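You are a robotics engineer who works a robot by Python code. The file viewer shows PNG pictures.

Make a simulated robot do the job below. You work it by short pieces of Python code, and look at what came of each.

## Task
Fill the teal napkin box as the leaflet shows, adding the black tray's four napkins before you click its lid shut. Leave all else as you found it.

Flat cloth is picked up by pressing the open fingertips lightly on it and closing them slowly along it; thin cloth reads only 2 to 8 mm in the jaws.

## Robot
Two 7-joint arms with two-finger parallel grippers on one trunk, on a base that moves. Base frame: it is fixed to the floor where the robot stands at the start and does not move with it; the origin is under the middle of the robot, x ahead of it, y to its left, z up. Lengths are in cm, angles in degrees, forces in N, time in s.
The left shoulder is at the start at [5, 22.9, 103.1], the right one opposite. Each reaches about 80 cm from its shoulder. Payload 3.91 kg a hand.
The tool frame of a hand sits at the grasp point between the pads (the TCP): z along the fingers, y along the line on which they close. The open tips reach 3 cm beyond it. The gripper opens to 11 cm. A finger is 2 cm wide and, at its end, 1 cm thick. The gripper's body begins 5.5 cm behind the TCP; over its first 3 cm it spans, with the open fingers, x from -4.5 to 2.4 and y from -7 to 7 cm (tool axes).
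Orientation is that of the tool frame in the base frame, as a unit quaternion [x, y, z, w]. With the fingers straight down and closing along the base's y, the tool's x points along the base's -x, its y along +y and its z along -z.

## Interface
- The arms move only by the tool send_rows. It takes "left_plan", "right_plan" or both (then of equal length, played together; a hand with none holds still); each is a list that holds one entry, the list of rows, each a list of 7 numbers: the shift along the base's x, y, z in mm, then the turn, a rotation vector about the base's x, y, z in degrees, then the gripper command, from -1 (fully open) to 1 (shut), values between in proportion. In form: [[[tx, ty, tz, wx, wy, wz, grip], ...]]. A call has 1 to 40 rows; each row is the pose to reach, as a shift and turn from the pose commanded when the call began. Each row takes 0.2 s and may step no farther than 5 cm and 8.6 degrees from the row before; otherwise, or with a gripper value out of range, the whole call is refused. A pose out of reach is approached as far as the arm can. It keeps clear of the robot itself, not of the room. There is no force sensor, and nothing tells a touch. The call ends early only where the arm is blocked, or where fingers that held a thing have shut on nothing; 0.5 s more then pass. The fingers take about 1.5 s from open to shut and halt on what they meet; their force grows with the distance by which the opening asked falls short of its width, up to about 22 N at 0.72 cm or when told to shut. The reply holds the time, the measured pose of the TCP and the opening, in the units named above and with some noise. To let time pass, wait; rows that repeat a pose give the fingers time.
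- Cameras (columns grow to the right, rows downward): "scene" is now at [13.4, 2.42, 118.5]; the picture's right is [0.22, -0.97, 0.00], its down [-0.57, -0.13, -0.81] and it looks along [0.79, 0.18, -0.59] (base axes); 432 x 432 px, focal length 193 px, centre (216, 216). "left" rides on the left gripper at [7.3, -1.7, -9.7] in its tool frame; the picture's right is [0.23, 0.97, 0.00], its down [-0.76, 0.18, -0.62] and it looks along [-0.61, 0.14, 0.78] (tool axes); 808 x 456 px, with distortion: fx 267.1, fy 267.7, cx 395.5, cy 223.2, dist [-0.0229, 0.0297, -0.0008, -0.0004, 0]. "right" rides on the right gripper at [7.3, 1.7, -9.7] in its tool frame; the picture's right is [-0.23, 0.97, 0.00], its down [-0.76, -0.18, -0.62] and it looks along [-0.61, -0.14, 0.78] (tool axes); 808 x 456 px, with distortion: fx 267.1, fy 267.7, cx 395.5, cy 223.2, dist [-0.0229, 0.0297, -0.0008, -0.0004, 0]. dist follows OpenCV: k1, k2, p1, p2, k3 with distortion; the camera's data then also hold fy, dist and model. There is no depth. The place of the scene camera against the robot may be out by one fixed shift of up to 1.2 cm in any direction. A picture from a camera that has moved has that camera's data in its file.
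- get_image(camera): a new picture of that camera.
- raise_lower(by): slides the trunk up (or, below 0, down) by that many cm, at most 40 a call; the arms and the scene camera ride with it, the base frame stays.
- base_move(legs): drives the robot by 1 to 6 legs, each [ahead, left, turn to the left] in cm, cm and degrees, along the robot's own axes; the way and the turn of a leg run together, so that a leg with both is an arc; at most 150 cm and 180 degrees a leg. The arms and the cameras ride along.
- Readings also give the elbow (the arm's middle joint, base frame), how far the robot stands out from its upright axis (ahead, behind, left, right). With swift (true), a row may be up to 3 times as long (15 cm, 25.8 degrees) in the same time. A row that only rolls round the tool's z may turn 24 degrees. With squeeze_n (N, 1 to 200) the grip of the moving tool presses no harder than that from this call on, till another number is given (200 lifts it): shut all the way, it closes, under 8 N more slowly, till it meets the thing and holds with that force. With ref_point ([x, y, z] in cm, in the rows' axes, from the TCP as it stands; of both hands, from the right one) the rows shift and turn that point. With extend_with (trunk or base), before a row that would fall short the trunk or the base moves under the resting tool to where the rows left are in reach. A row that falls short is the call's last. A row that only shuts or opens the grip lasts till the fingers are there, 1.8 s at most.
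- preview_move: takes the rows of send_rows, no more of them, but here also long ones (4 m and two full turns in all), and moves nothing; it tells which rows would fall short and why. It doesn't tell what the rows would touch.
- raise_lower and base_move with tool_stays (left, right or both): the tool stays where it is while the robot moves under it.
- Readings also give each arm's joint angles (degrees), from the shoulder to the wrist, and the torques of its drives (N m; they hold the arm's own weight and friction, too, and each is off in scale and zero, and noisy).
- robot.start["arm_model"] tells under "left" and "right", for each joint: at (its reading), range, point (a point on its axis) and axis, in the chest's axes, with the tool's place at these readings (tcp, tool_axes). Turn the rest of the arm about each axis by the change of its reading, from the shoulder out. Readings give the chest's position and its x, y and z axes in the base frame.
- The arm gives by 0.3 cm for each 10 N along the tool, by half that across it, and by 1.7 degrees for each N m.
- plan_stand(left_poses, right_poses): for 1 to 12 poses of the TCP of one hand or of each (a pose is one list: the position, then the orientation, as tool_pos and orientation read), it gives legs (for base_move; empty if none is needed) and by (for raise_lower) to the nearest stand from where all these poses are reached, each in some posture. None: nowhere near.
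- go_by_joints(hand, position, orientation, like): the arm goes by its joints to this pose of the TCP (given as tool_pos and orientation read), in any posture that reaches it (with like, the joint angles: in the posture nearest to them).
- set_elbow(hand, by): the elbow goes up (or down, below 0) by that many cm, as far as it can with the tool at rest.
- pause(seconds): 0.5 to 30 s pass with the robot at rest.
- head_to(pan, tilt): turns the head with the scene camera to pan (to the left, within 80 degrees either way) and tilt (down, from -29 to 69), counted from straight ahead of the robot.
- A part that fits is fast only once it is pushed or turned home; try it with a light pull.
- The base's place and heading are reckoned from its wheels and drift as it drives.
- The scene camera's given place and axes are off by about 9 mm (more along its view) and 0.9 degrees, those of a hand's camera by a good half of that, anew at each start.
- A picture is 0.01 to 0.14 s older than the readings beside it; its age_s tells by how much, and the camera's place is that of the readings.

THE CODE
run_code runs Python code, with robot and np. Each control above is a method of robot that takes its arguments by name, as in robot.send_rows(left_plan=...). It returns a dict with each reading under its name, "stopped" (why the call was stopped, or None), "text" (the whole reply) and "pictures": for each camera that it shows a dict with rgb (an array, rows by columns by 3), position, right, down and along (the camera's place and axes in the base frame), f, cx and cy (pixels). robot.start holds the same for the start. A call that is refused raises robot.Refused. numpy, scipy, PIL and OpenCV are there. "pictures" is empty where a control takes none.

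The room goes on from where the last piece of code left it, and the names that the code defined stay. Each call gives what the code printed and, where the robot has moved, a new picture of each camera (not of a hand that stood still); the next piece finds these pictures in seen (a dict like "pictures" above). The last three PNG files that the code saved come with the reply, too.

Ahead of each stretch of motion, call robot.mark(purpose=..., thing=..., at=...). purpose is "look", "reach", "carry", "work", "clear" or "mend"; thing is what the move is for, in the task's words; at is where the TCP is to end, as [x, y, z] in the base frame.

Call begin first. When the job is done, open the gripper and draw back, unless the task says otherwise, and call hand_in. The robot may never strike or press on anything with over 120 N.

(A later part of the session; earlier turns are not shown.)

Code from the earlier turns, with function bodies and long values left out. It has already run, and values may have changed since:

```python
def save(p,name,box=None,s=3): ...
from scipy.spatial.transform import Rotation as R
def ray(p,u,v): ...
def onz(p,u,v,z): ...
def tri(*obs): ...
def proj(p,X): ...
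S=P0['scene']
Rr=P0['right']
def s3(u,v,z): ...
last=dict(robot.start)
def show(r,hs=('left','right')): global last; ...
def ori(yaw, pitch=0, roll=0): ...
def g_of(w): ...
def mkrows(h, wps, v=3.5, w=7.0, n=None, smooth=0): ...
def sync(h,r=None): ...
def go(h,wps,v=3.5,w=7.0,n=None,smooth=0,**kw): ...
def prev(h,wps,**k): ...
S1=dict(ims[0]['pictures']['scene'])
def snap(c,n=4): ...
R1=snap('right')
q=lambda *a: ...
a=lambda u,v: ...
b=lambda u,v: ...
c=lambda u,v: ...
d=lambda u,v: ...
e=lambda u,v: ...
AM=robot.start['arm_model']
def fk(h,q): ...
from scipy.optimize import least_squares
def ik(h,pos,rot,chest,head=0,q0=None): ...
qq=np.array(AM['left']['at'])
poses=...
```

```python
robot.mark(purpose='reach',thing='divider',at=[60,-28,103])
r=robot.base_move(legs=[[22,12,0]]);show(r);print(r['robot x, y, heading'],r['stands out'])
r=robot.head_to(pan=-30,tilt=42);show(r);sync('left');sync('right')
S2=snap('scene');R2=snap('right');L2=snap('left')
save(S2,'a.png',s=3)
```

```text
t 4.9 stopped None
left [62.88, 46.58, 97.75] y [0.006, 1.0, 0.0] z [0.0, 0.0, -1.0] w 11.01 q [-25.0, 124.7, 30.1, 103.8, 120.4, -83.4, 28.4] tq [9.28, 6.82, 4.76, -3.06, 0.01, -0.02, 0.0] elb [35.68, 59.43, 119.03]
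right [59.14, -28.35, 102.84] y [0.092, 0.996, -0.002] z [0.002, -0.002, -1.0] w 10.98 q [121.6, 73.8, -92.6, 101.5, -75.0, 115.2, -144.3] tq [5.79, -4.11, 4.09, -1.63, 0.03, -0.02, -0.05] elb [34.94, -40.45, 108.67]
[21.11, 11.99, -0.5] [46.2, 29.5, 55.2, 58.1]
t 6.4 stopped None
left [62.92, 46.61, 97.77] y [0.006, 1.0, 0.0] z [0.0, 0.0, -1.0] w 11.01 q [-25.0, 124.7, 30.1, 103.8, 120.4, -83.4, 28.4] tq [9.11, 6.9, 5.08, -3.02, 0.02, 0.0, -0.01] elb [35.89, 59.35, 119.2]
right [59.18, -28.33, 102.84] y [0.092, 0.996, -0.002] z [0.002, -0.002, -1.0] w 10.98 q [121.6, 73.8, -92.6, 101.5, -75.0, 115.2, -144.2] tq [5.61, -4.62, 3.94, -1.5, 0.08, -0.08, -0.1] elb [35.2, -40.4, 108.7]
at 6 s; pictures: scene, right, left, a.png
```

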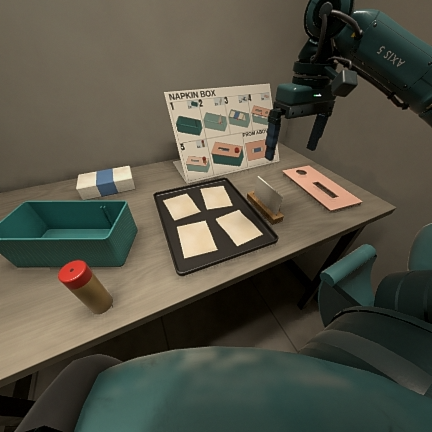

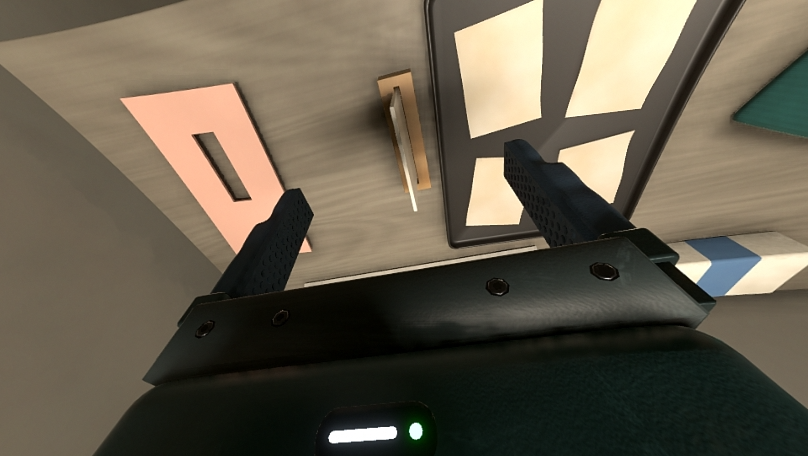

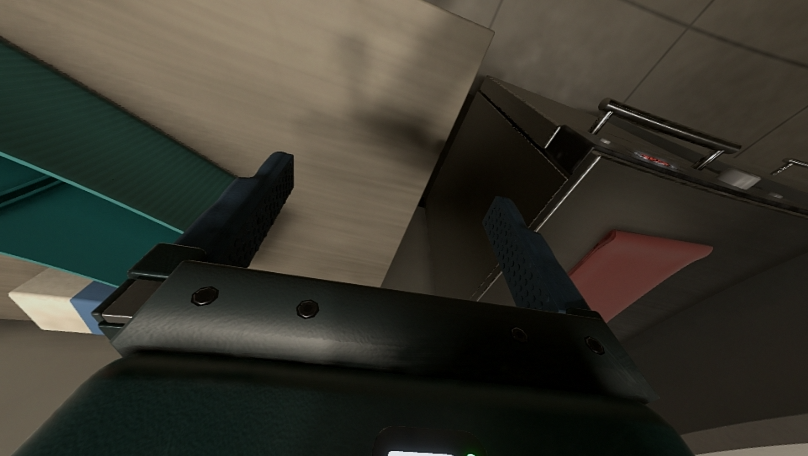

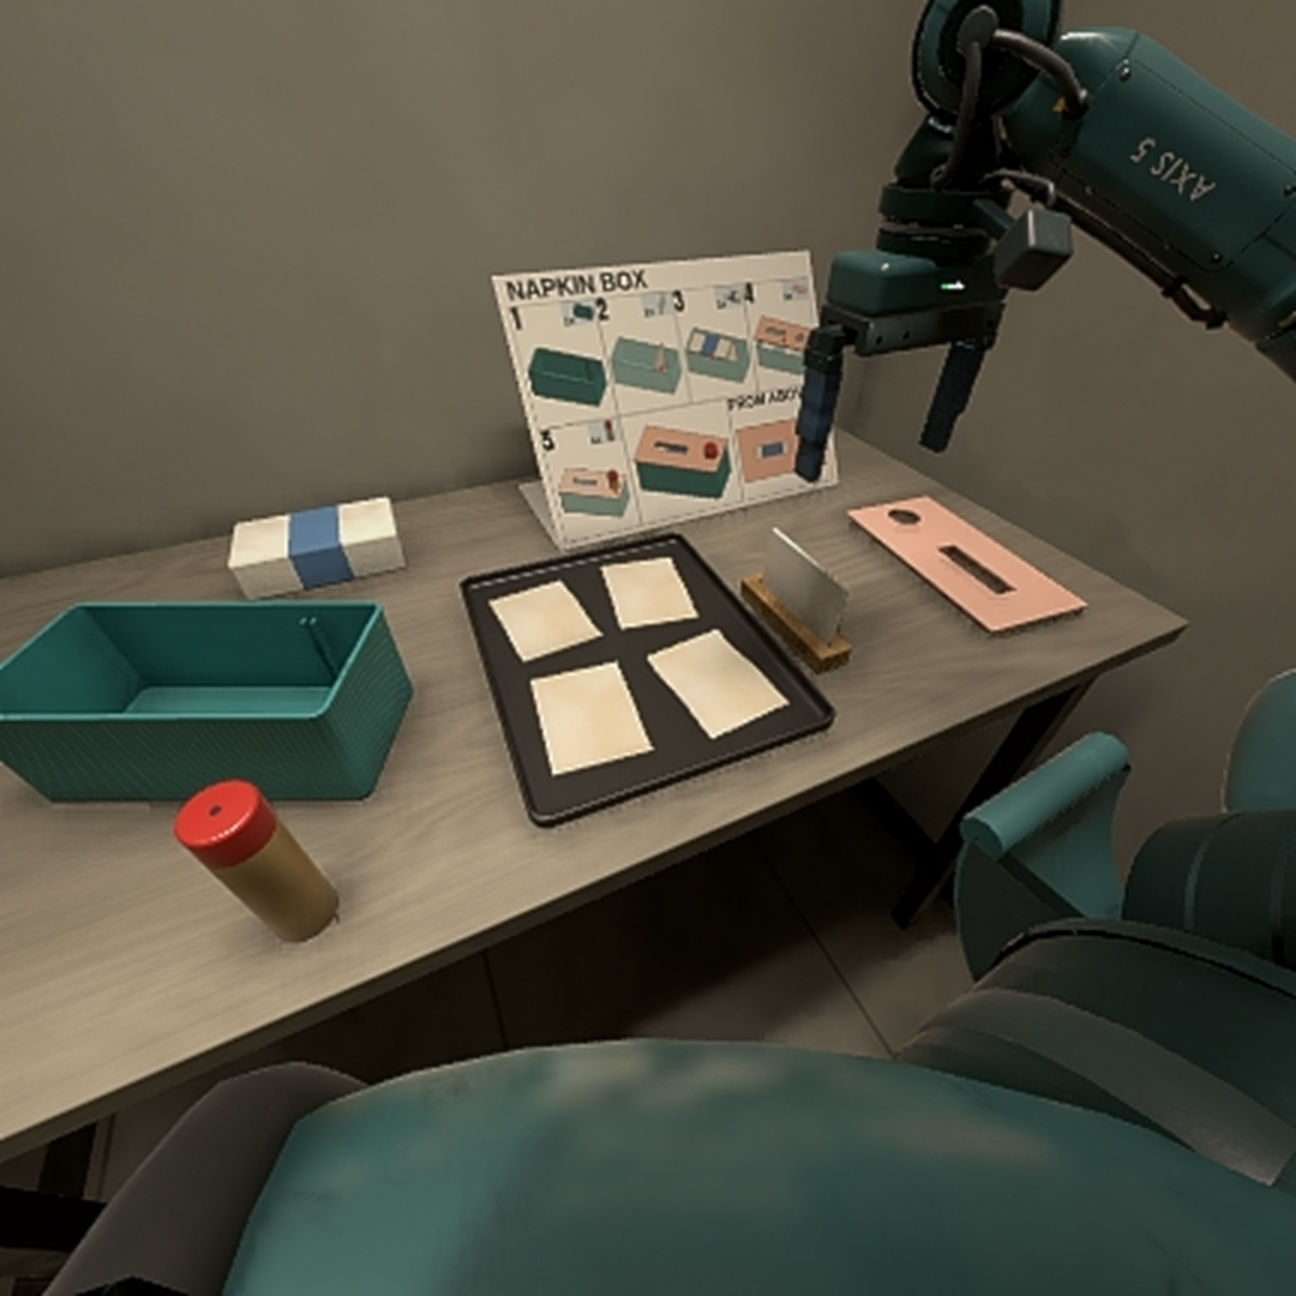

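```python
for i in range(3):
    p=robot.get_image(camera='right')['pictures']['right'];print(p['position'],p['along'].tolist())
print(S2['position'],S2['along'])
save(R2,'a.png',(340,50,480,230),7)
save(S2,'b.png',(235,155,375,235),10)
save(S2,'c.png',(0,155,150,320),8)
```

```text
[ 52.16 -25.95 112.61] [0.5927, -0.1954, -0.7814]
[ 52.16 -25.95 112.61] [0.5927, -0.1954, -0.7814]
[ 52.16 -25.95 112.61] [0.5927, -0.1954, -0.7814]
[ 32.96   6.65 117.52] [ 0.64 -0.38 -0.67]
at 6 s; pictures: a.png, b.png, c.png
```

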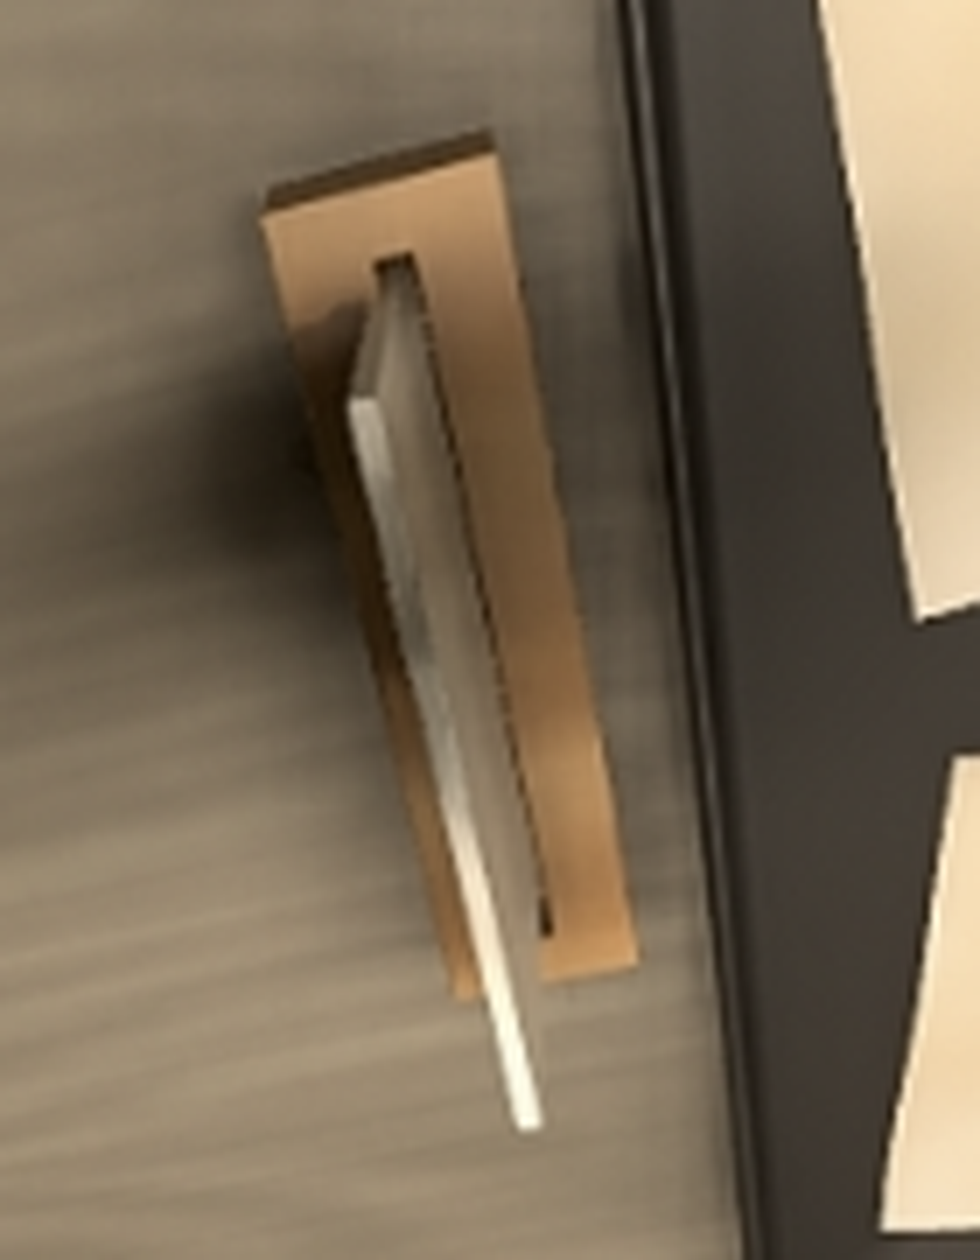

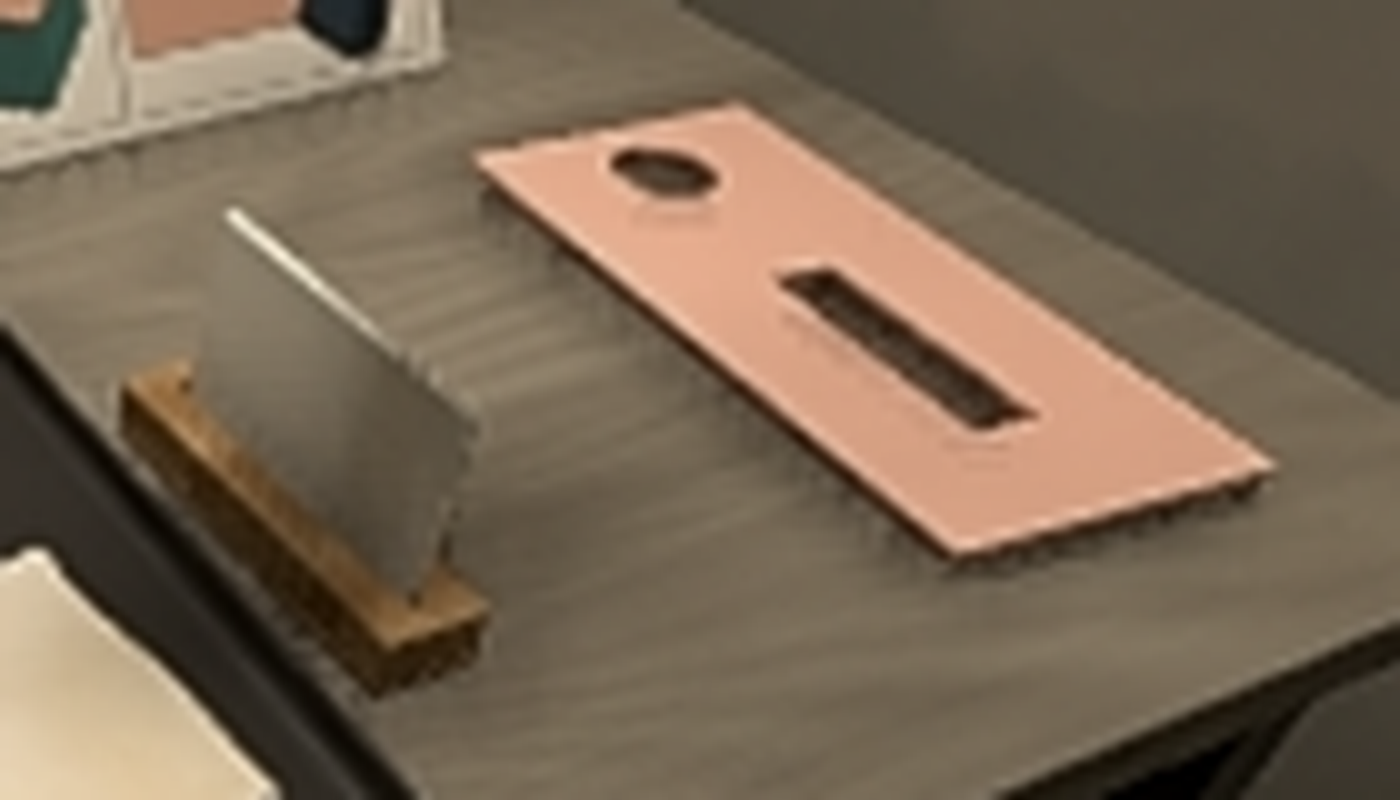

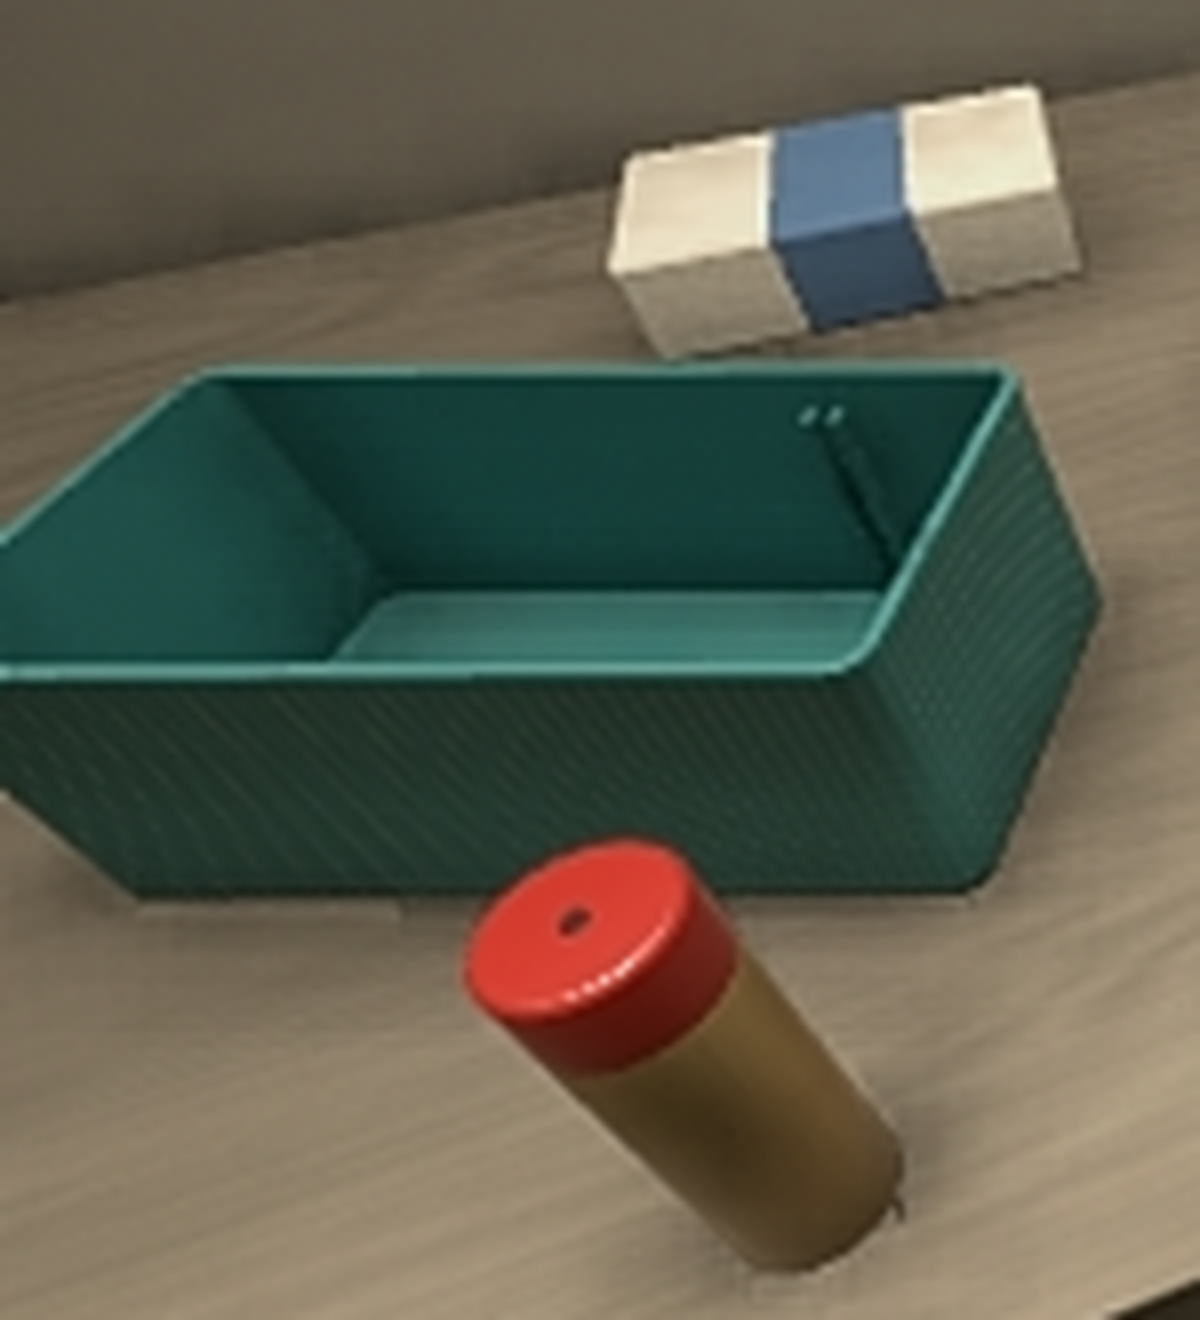

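```python
save(R2,'a.png',(420,0,808,310),4)
save(R2,'b.png',(100,60,340,280),5)
save(S2,'c.png',(145,80,285,280),7)
```

```text
at 6 s; pictures: a.png, b.png, c.png
```

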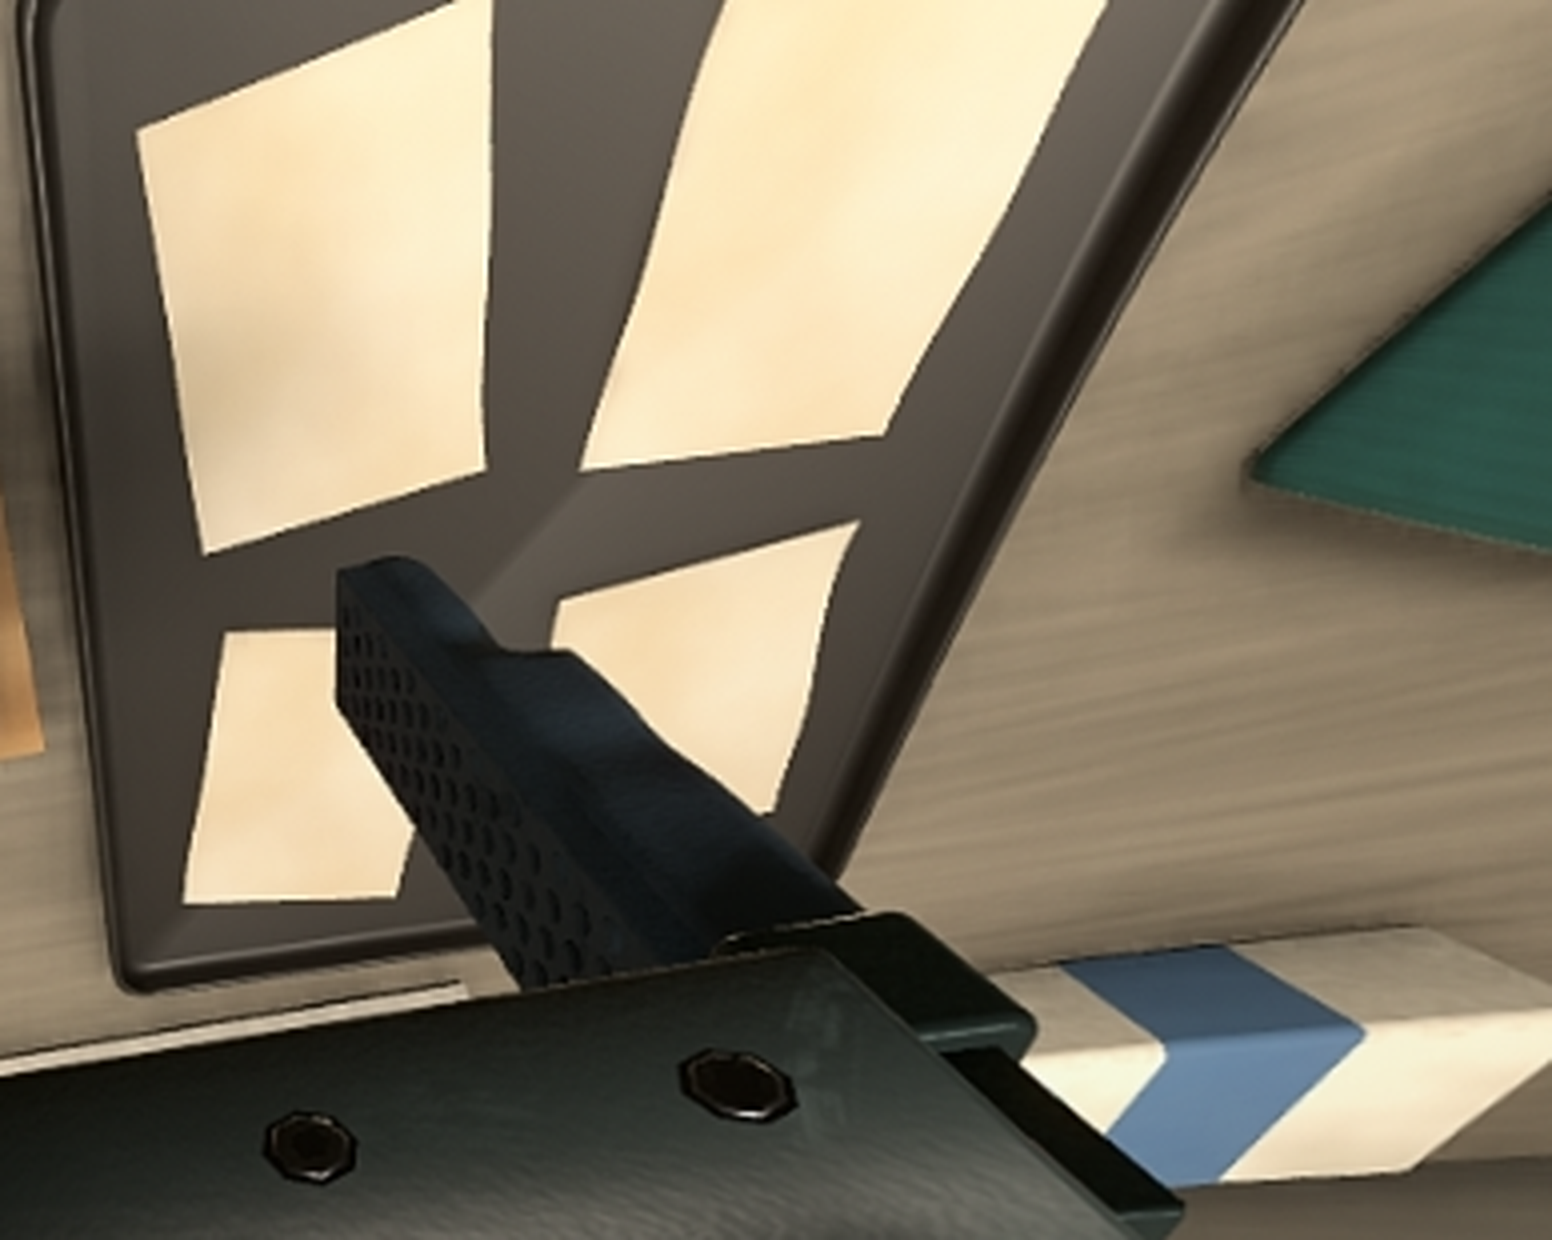

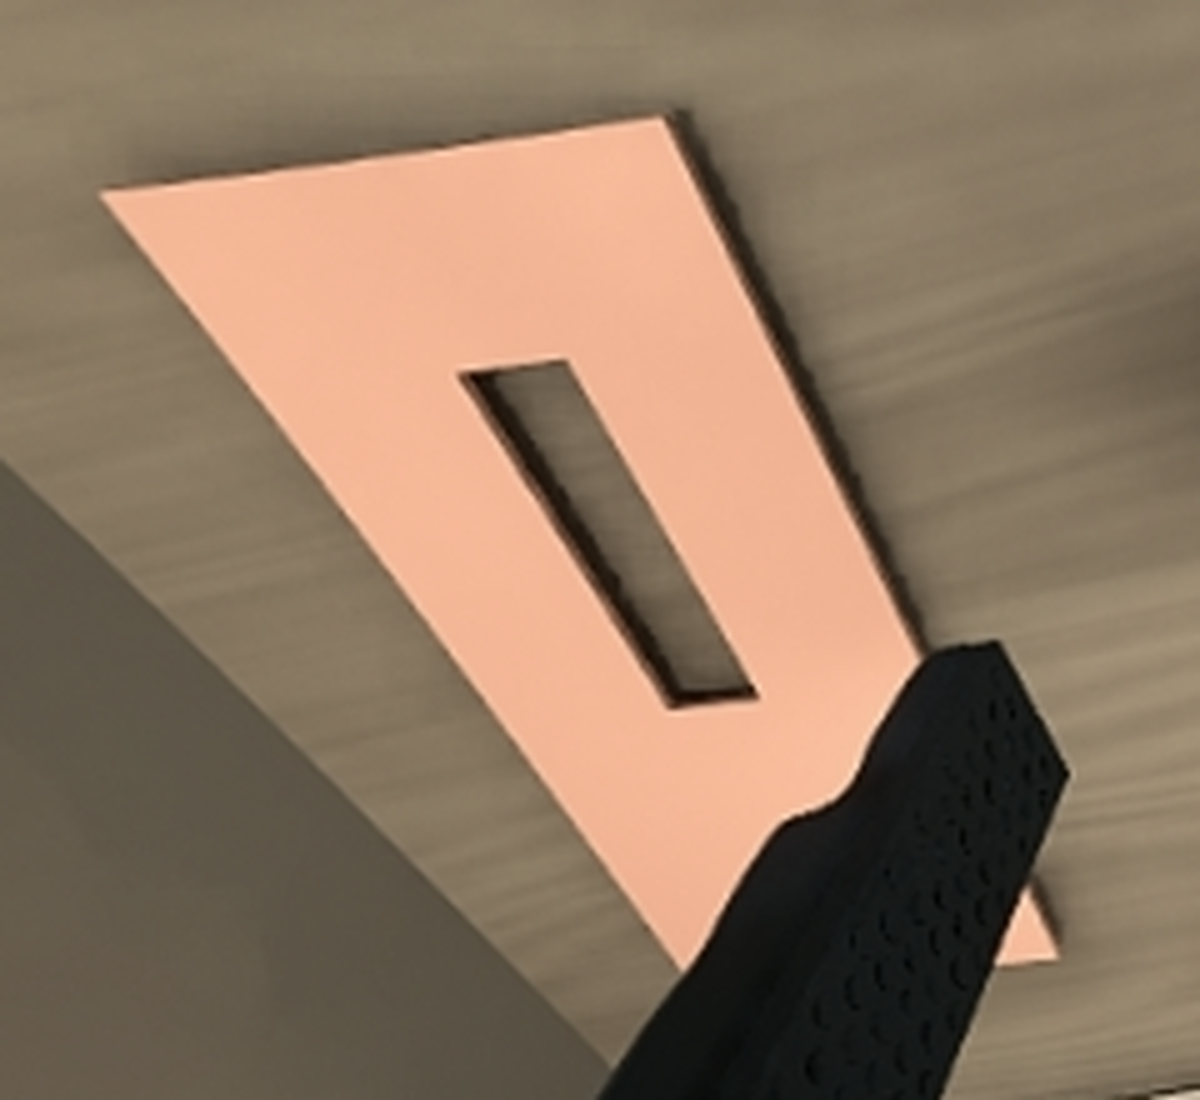

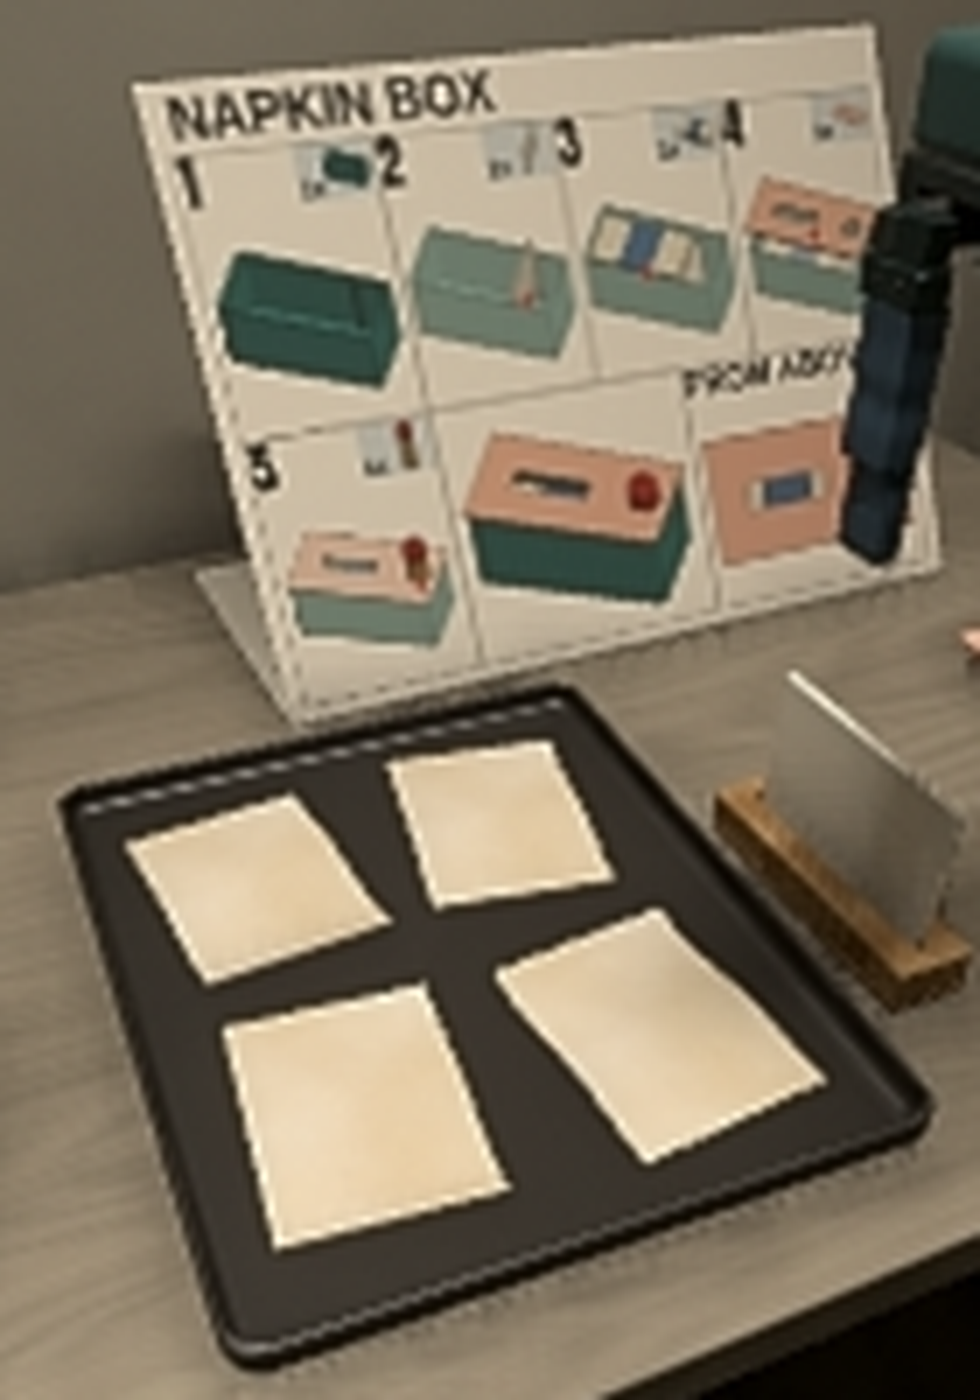

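```python
from scipy.sparse import lil_matrix
IM={'S1':(S1,'scene',0),'Rr':(Rr,'right',0),'R1':(R1,'right',0),'S2':(S2,'scene',1),'R2':(R2,'right',1)}
OBS=[]
def add(im,x0,y0,s,**pts):
    for k,(u,v) in pts.items(): OBS.append((im,k,x0+u/s,y0+v/s))
add('R2',420,0,4,NRnr=(136,131),NRfr=(204,555),NRfl=(487,468),NLfr=(581,470),NLfl=(884,433),FLnl=(860,520),FLnr=(559,601),FLfl=(774,811),FRnr=(226,632),FRfr=(184,904),FRfl=(396,896),bRb=(1060,964),bLb=(1226,945),bRft=(1167,1052),bLft=(1366,1031),bLbt=(1220,1182))
add('S2',145,80,7,FLfl=(123,844),FLfr=(293,795),FLnr=(393,920),FLnl=(209,985),FRfl=(387,763),FRfr=(550,741),FRnr=(615,880),FRnl=(436,908),NLfl=(222,1027),NLfr=(426,984),NLnr=(512,1188),NLnl=(274,1249),NRfl=(495,972),NRfr=(660,907),NRnr=(827,1082),NRnl=(648,1164))
add('Rr',0,100,3,NRnr=(978,363),NRnl=(1131,332),NRfl=(1183,486),NRfr=(1048,509),NLnr=(1235,337),NLnl=(1399,333),NLfl=(1372,485),NLfr=(1233,488),lidnr=(290,417),lidnl=(538,407),slnr=(445,476),slnl=(493,471),slfl=(584,576),slfr=(543,579))
add('R1',660,180,6,NLfl=(229,263),FLnl=(195,341),bRft=(548,882),bLft=(812,878),bLbt=(604,1025),bRb=(380,746))
add('R1',300,170,5,lidnl=(498,205),lidnr=(75,256),slnr=(274,347),slnl=(360,339),divn=(1175,386),stnr=(1040,208))
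add('S1',280,100,8,FRfl=(178,784),FRfr=(364,823),FRnr=(337,958),FRnl=(134,903),NRfl=(146,968),NRfr=(366,994),NRnr=(431,1201),NRnl=(178,1160),FLnr=(82,893),FLfr=(72,769),NLfr=(78,945),NLnr=(30,1108),lidfl=(1025,928),divf=(652,820),divn=(746,1005))
add('S1',160,145,10,cap=(371,485),bRft=(830,252),bLft=(721,238),bLbt=(776,158),NLnl=(968,856))
add('R2',100,60,5,lidnr=(100,192),lidnl=(664,117),lidfl=(1058,958),slnr=(457,374),slnl=(567,359),slfl=(762,698),slfr=(668,710))
add('S2',235,155,10,lidfl=(470,157),lidnr=(1280,466),lidnl=(954,556),slfl=(775,277),slfr=(829,266),slnr=(1043,413),slnl=(982,432),divf=(230,210),divn=(478,430),stfl=(120,384),stnl=(392,645),stnr=(492,607))
add('R2',340,50,7,divn=(361,399),divf=(531,1130),stnr=(261,216),stnl=(497,152),stfl=(638,964))
add('S2',0,155,8,cap=(574,921),bLft=(773,243),bRft=(907,213),bLbt=(772,130),bLb=(812,334),bRb=(945,301))
add('Rr',0,0,1,cap=(672,231.5))
# camera in the tool frame
def in_tool(p,r,h):
    Rt=R.from_quat(r[h+'_orientation']).inv();q=dict(p);q['position']=Rt.apply(p['position']-np.array(r[h+'_tool_pos']))
    for k in('right','down','along'): q[k]=Rt.apply(p[k])
    return q
RT0=in_tool(R2,last,'right');print({k:RT0[k].round(3).tolist() for k in('position','right','down','along')})
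TIPS=[([1,5.5,3],(504.5,143)),([-1,5.5,3],(504.3,175.8)),([1,-5.5,3],(300,188.4)),([-1,-5.5,3],(313.8,214.4))]
print(proj(RT0,[t[0] for t in TIPS]))
def corr(p,c,st=None,e=None):
    M=np.array([p['right'],p['down'],p['along']]).T;q=dict(p)
    if e is not None: c=c+e
    pos=p['position']+M@c[:3];M=M@R.from_rotvec(np.radians(c[3:6])).as_matrix()
    if st is not None:
        Rz=R.from_euler('z',st[2],degrees=True).as_matrix();o=np.array([25,12,0]);pos=Rz@(pos-o)+o+[st[0],st[1],0];M=Rz@M
    q['position']=pos;q['right'],q['down'],q['along']=M.T;return q
LEVEL=[['lidnr','lidnl','lidfl','slnr','slnl','slfl','slfr'],['divn','divf'],['stnr','stnl','stfl'],['bRb','bLb'],['bRft','bLft','bLbt']]
KNOWN=[]  # (image, world point by the readings, u, v)
def BA(ref,verbose=True):
    global CC,PT,CAM,ST
    names=sorted({o[1] for o in OBS if sum(1 for x in OBS if x[1]==o[1])>1});ims=list(IM);sts=sorted({v[2] for v in IM.values()}-{ref});cams=['scene','right','left']
    X0=np.array([tri(*[(IM[o[0]][0],o[2],o[3]) for o in OBS if o[1]==n])[0] for n in names])
    by={i:[(names.index(o[1]),o[2],o[3]) for o in OBS if o[0]==i and o[1] in names] for i in ims}
    n1=18;n2=n1+3*len(sts);n3=n2+6*len(ims)
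    def un(x): return dict(zip(cams,x[:n1].reshape(-1,6))),dict(zip(sts,x[n1:n2].reshape(-1,3))),dict(zip(ims,x[n2:n3].reshape(-1,6))),x[n3:].reshape(-1,3)
    def f(x):
        C,St,E,X=un(x);res=[]
        for i in ims:
            p,c,s=IM[i];q=corr(p,C[c],St.get(s),E[i]);o=np.array(by[i])
            if len(o): res.append(((proj(q,X[o[:,0].astype(int)])-o[:,1:])/0.4).ravel())
        for i,Xk,u,v in KNOWN:
            p,c,s=IM[i];res.append((proj(corr(p,C[c],None,E[i]),Xk)[0]-[u,v])/0.7)
        res.append(((proj(corr(RT0,C['right']),[t[0] for t in TIPS])-[t[1] for t in TIPS])/2.0).ravel())
        for i in ims: res.append(E[i]/([.06]*3+[.08]*3))
        for c in cams: res.append(C[c]/([.6]*3+[.6]*3 if c=='scene' else [.3]*3+[.35]*3))
        for s in sts: res.append(St[s]/1.0)
        for g in LEVEL:
            z=X[[names.index(n) for n in g if n in names],2];res.append((z-z.mean())/0.04)
        return np.concatenate(res)
    s=least_squares(f,np.r_[np.zeros(n3),X0.ravel()],loss='soft_l1',f_scale=2,max_nfev=25)
    CC,ST,E,X=un(s.x);PT=dict(zip(names,X));CAM={i:corr(IM[i][0],CC[IM[i][1]],ST.get(IM[i][2]),E[i]) for i in ims}
    print('cam',CC,'stands',ST)
    for i in ims:
        o=np.array(by[i])
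        if not len(o): continue
        e=np.linalg.norm(proj(CAM[i],X[o[:,0].astype(int)])-o[:,1:],axis=1);print(i,'rms',round(float(np.sqrt((e**2).mean())),2),E[i],[(names[int(k)],round(float(v),1)) for k,v in zip(o[:,0],e) if v>1.3])
    print('tips',(proj(corr(RT0,CC['right']),[t[0] for t in TIPS])-[t[1] for t in TIPS]).ravel())
    if verbose:
        for n in names: print(n,PT[n],end='; ')
BA(1)
```

```text
{'position': [7.189, 1.706, -9.788], 'right': [-0.224, 0.975, -0.001], 'down': [-0.763, -0.177, -0.622], 'along': [-0.607, -0.139, 0.783]}
[[497.38 144.49]
 [497.14 179.25]
 [293.51 187.68]
 [308.69 215.88]]
cam {'scene': array([-0.08,  0.2 , -1.54, -0.2 ,  0.12, -0.12]), 'right': array([-0.24,  0.11,  0.12,  0.2 , -0.42,  0.32]), 'left': array([ 0., -0.,  0.,  0.,  0.,  0.])} stands {0: array([-0.29,  0.03, -0.27])}
S1 rms 0.36 [-0.02 -0.01 -0.    0.01 -0.04  0.  ] []
Rr rms 0.38 [-0.03 -0.01  0.02  0.02 -0.01  0.02] []
R1 rms 0.38 [ 0.01 -0.    0.01  0.01  0.01  0.01] []
S2 rms 0.37 [ 0.02  0.01 -0.01 -0.01  0.04 -0.01] []
R2 rms 0.23 [ 0.01  0.03 -0.01 -0.02 -0.02 -0.01] []
tips [ 0.28 -1.23 -0.    1.3  -0.95 -1.4   0.32  1.01]
FLfl [83.38 -3.03 80.01]; FLfr [ 82.37 -11.2   80.67]; FLnl [72.02 -2.86 80.64]; FLnr [ 71.86 -11.05  80.52]; FRfl [ 82.82 -16.42  80.29]; FRfr [ 80.33 -24.31  80.55]; FRnl [ 72.07 -13.29  80.14]; FRnr [ 69.73 -21.12  80.18]; NLfl [69.75 -2.48 80.2 ]; NLfr [ 67.91 -10.5   80.29]; NLnl [59.01 -0.04 80.25]; NLnr [56.98 -8.05 80.6 ]; NRfl [ 66.87 -13.19  80.47]; NRfr [ 66.76 -21.46  80.6 ]; NRnl [ 55.77 -13.11  80.13]; NRnr [ 55.68 -21.34  80.17]; bLb [95.89 13.8  79.96]; bLbt [104.9   12.75  84.57]; bLft [95.77 13.59 84.52]; bRb [95.29  8.63 79.96]; bRft [95.4   8.48 84.48]; cap [57.35 18.12 92.09]; divf [ 69.81 -29.82  88.07]; divn [ 58.32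 -28.7   88.05]; lidfl [ 77.25 -49.44  80.97]; lidnl [ 52.38 -44.74  80.96]; lidnr [ 50.   -57.32  80.97]; slfl [ 65.41 -52.32  80.97]; slfr [ 64.95 -55.06  80.97]; slnl [ 55.89 -50.53  80.99]; slnr [ 55.4  -53.25  80.99]; stfl [ 71.24 -27.71  81.72]; stnl [ 57.29 -26.35  81.74]; stnr [ 56.96 -29.91  81.72];
at 6 s; pictures: none, as the robot has not moved
```

```python
wp=[([63.6,-28.9,95],ori(-5.6),g_of(5)),([64.1,-28.95,92],None,g_of(4.3)),([64.1,-28.95,88.5],None,g_of(4))]
pr=prev('right',wp,v=2.2,smooth=1)
if 'every row' in pr['text']:
    robot.mark(purpose='reach',thing='divider',at=[64.1,-28.95,88.5])
    r3=go('right',wp,v=2.2,smooth=1)
    R3=snap('right');S3=snap('scene');save(R3,'a.png',s=2)
```

```text
every row is in reach
t 9.0 stopped None
right [63.97, -28.92, 88.77] y [0.094, 0.996, 0.006] z [-0.004, 0.006, -1.0] w 4.04 q [103.6, 73.8, -98.4, 100.1, -85.1, 94.0, -148.7] tq [6.6, -2.28, 4.86, -1.07, 0.12, -0.07, -0.1] elb [36.2, -40.46, 105.48]
at 9 s; pictures: scene, right, a.png
```

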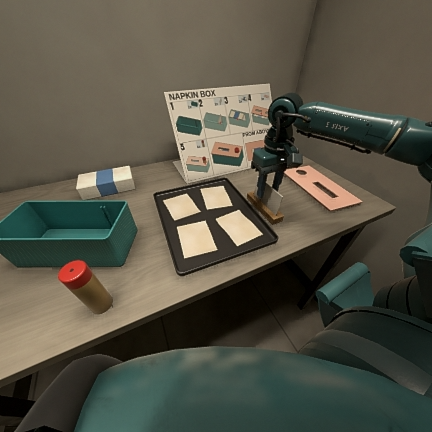

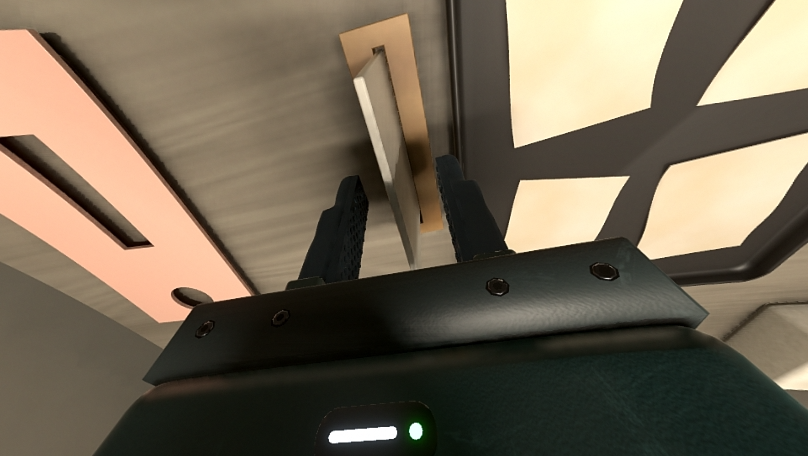

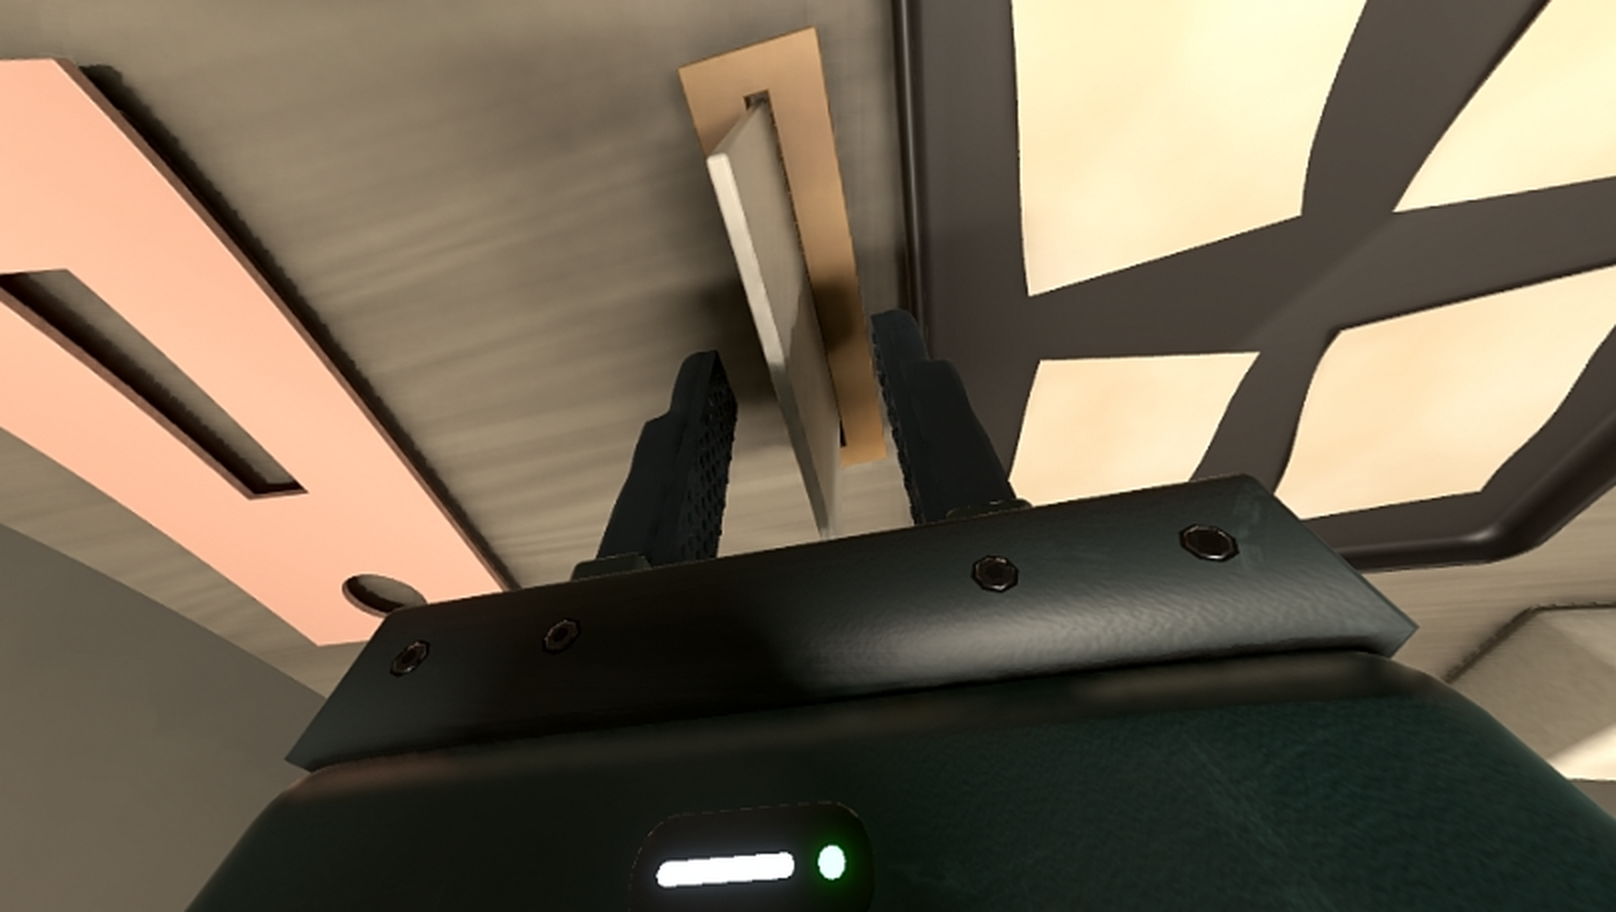

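```python
IM['R3']=(R3,'right',1)
add('R3',0,0,2,NRfr=(1030,296),NRfl=(1302,215),NLfr=(1392,212),FRnr=(1041,360),FRnl=(1260,352),FLnr=(1339,330),FLfl=(1481,491),slfl=(308,492),slfr=(250,499),slnl=(67,269),lidfr=(317,646),lidnl=(54,59),stnr=(678,69),stnl=(815,27),stfl=(886,458),divn=(716,154))
RT3=in_tool(R3,r3,'right');print({k:RT3[k].round(3).tolist() for k in('position','right','down','along')})
RTs=in_tool(Rr,robot.start,'right');print({k:RTs[k].round(3).tolist() for k in('position','right','down','along')})
robot.mark(purpose='reach',thing='divider',at=[64.1,-28.95,88.5])
r=go('right',[(None,None,1)])
R4=snap('right')
if 0.02<r['right_grip_width']<0.7 or True:
    robot.mark(purpose='carry',thing='divider',at=[64.1,-28.95,100.5])
    r=go('right',[([64.1,-28.95,92.5],None,None)],v=1.2)
R5=snap('right');save(R4,'a.png',(250,0,550,300),3);save(R5,'b.png',(250,0,550,300),3)
```

```text
{'position': [7.3, 1.52, -9.49], 'right': [-0.227, 0.974, 0.0], 'down': [-0.761, -0.177, -0.624], 'along': [-0.607, -0.142, 0.782]}
{'position': [7.2, 1.67, -9.75], 'right': [-0.227, 0.974, -0.001], 'down': [-0.762, -0.178, -0.623], 'along': [-0.607, -0.141, 0.782]}
t 10.0 stopped None
right [63.97, -29.0, 88.63] y [0.096, 0.995, 0.01] z [-0.002, 0.01, -1.0] w 0.33 q [103.6, 73.8, -98.4, 100.1, -84.9, 93.8, -148.7] tq [6.18, -1.54, 4.79, -1.99, -0.4, 0.2, -0.11] elb [36.2, -40.46, 105.48]
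t 11.7 stopped None
right [64.13, -29.0, 92.61] y [0.094, 0.996, -0.002] z [-0.0, -0.002, -1.0] w 0.32 q [110.1, 72.4, -99.2, 98.5, -82.6, 98.9, -148.7] tq [6.45, -3.03, 4.93, -1.04, 0.11, -0.18, -0.05] elb [36.58, -39.96, 106.91]
at 12 s; pictures: scene, right, a.png, b.png
```

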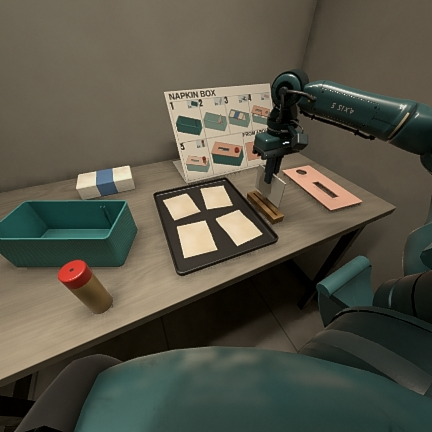

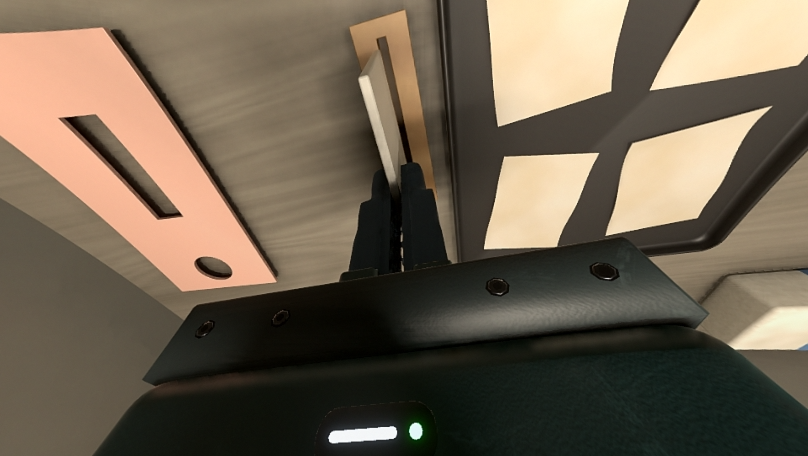

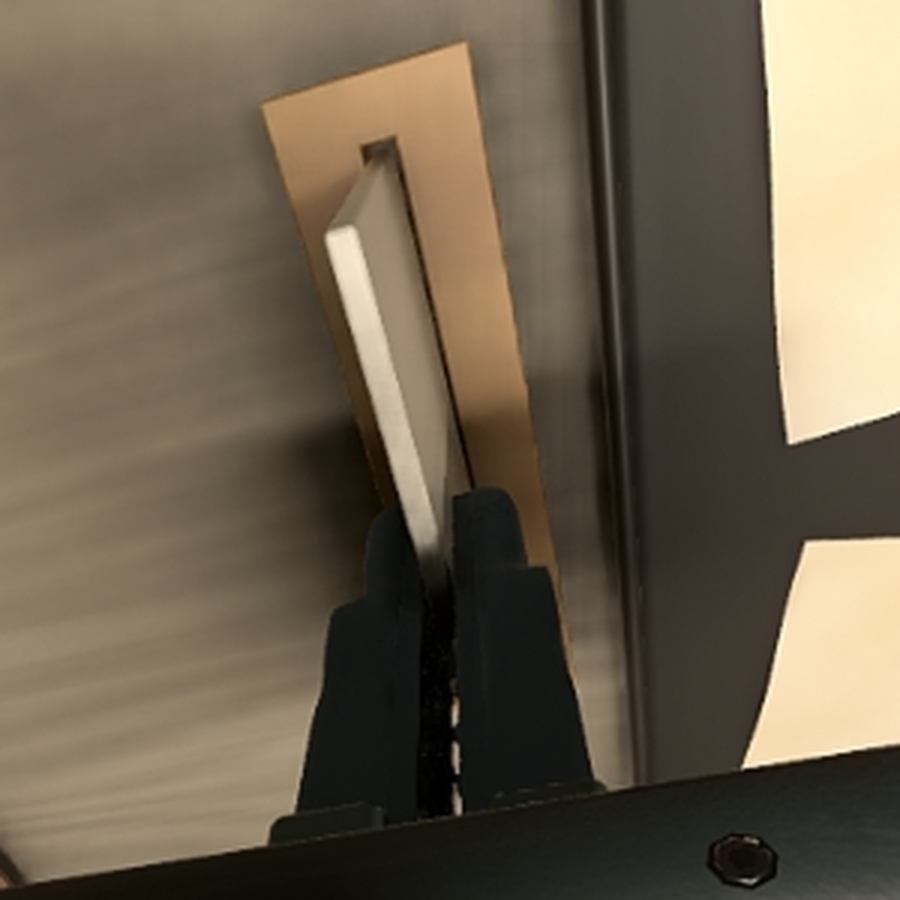

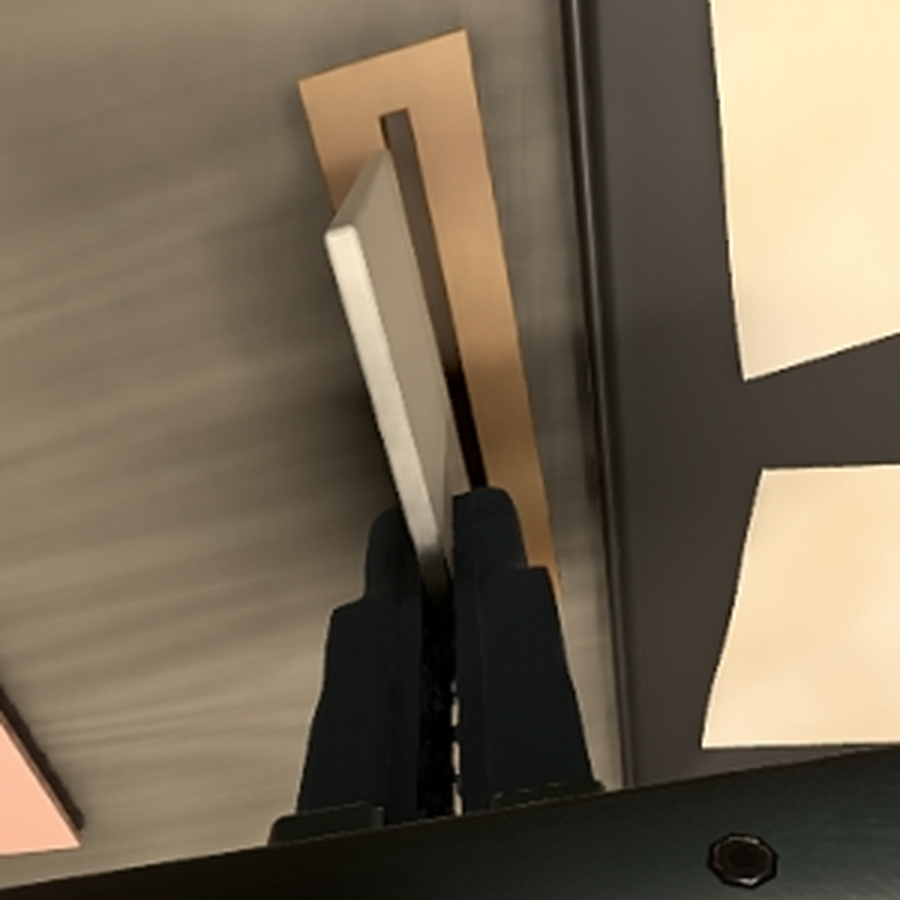

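```python
S5=snap('scene')
print('leaflet TL',tri((CAM['S1'],280+237/8,100+125/8),(CAM['S2'],145+131/7,80+82/7)),'BL',onz(CAM['S2'],145+300/7,80+722/7,80))
save(R5,'a.png',(0,10,300,310),4);save(S5,'b.png',(230,120,320,230),10)
print(R5['position'],R3['position'],R4['position'])
```

```text
leaflet TL (array([104.  , -15.31, 106.13]), [0.03, 0.03]) BL [ 88.96 -14.41  80.  ]
[ 56.95 -26.68 102.27] [ 56.88 -26.78  98.3 ] [ 56.85 -26.73  98.4 ]
at 12 s; pictures: a.png, b.png
```

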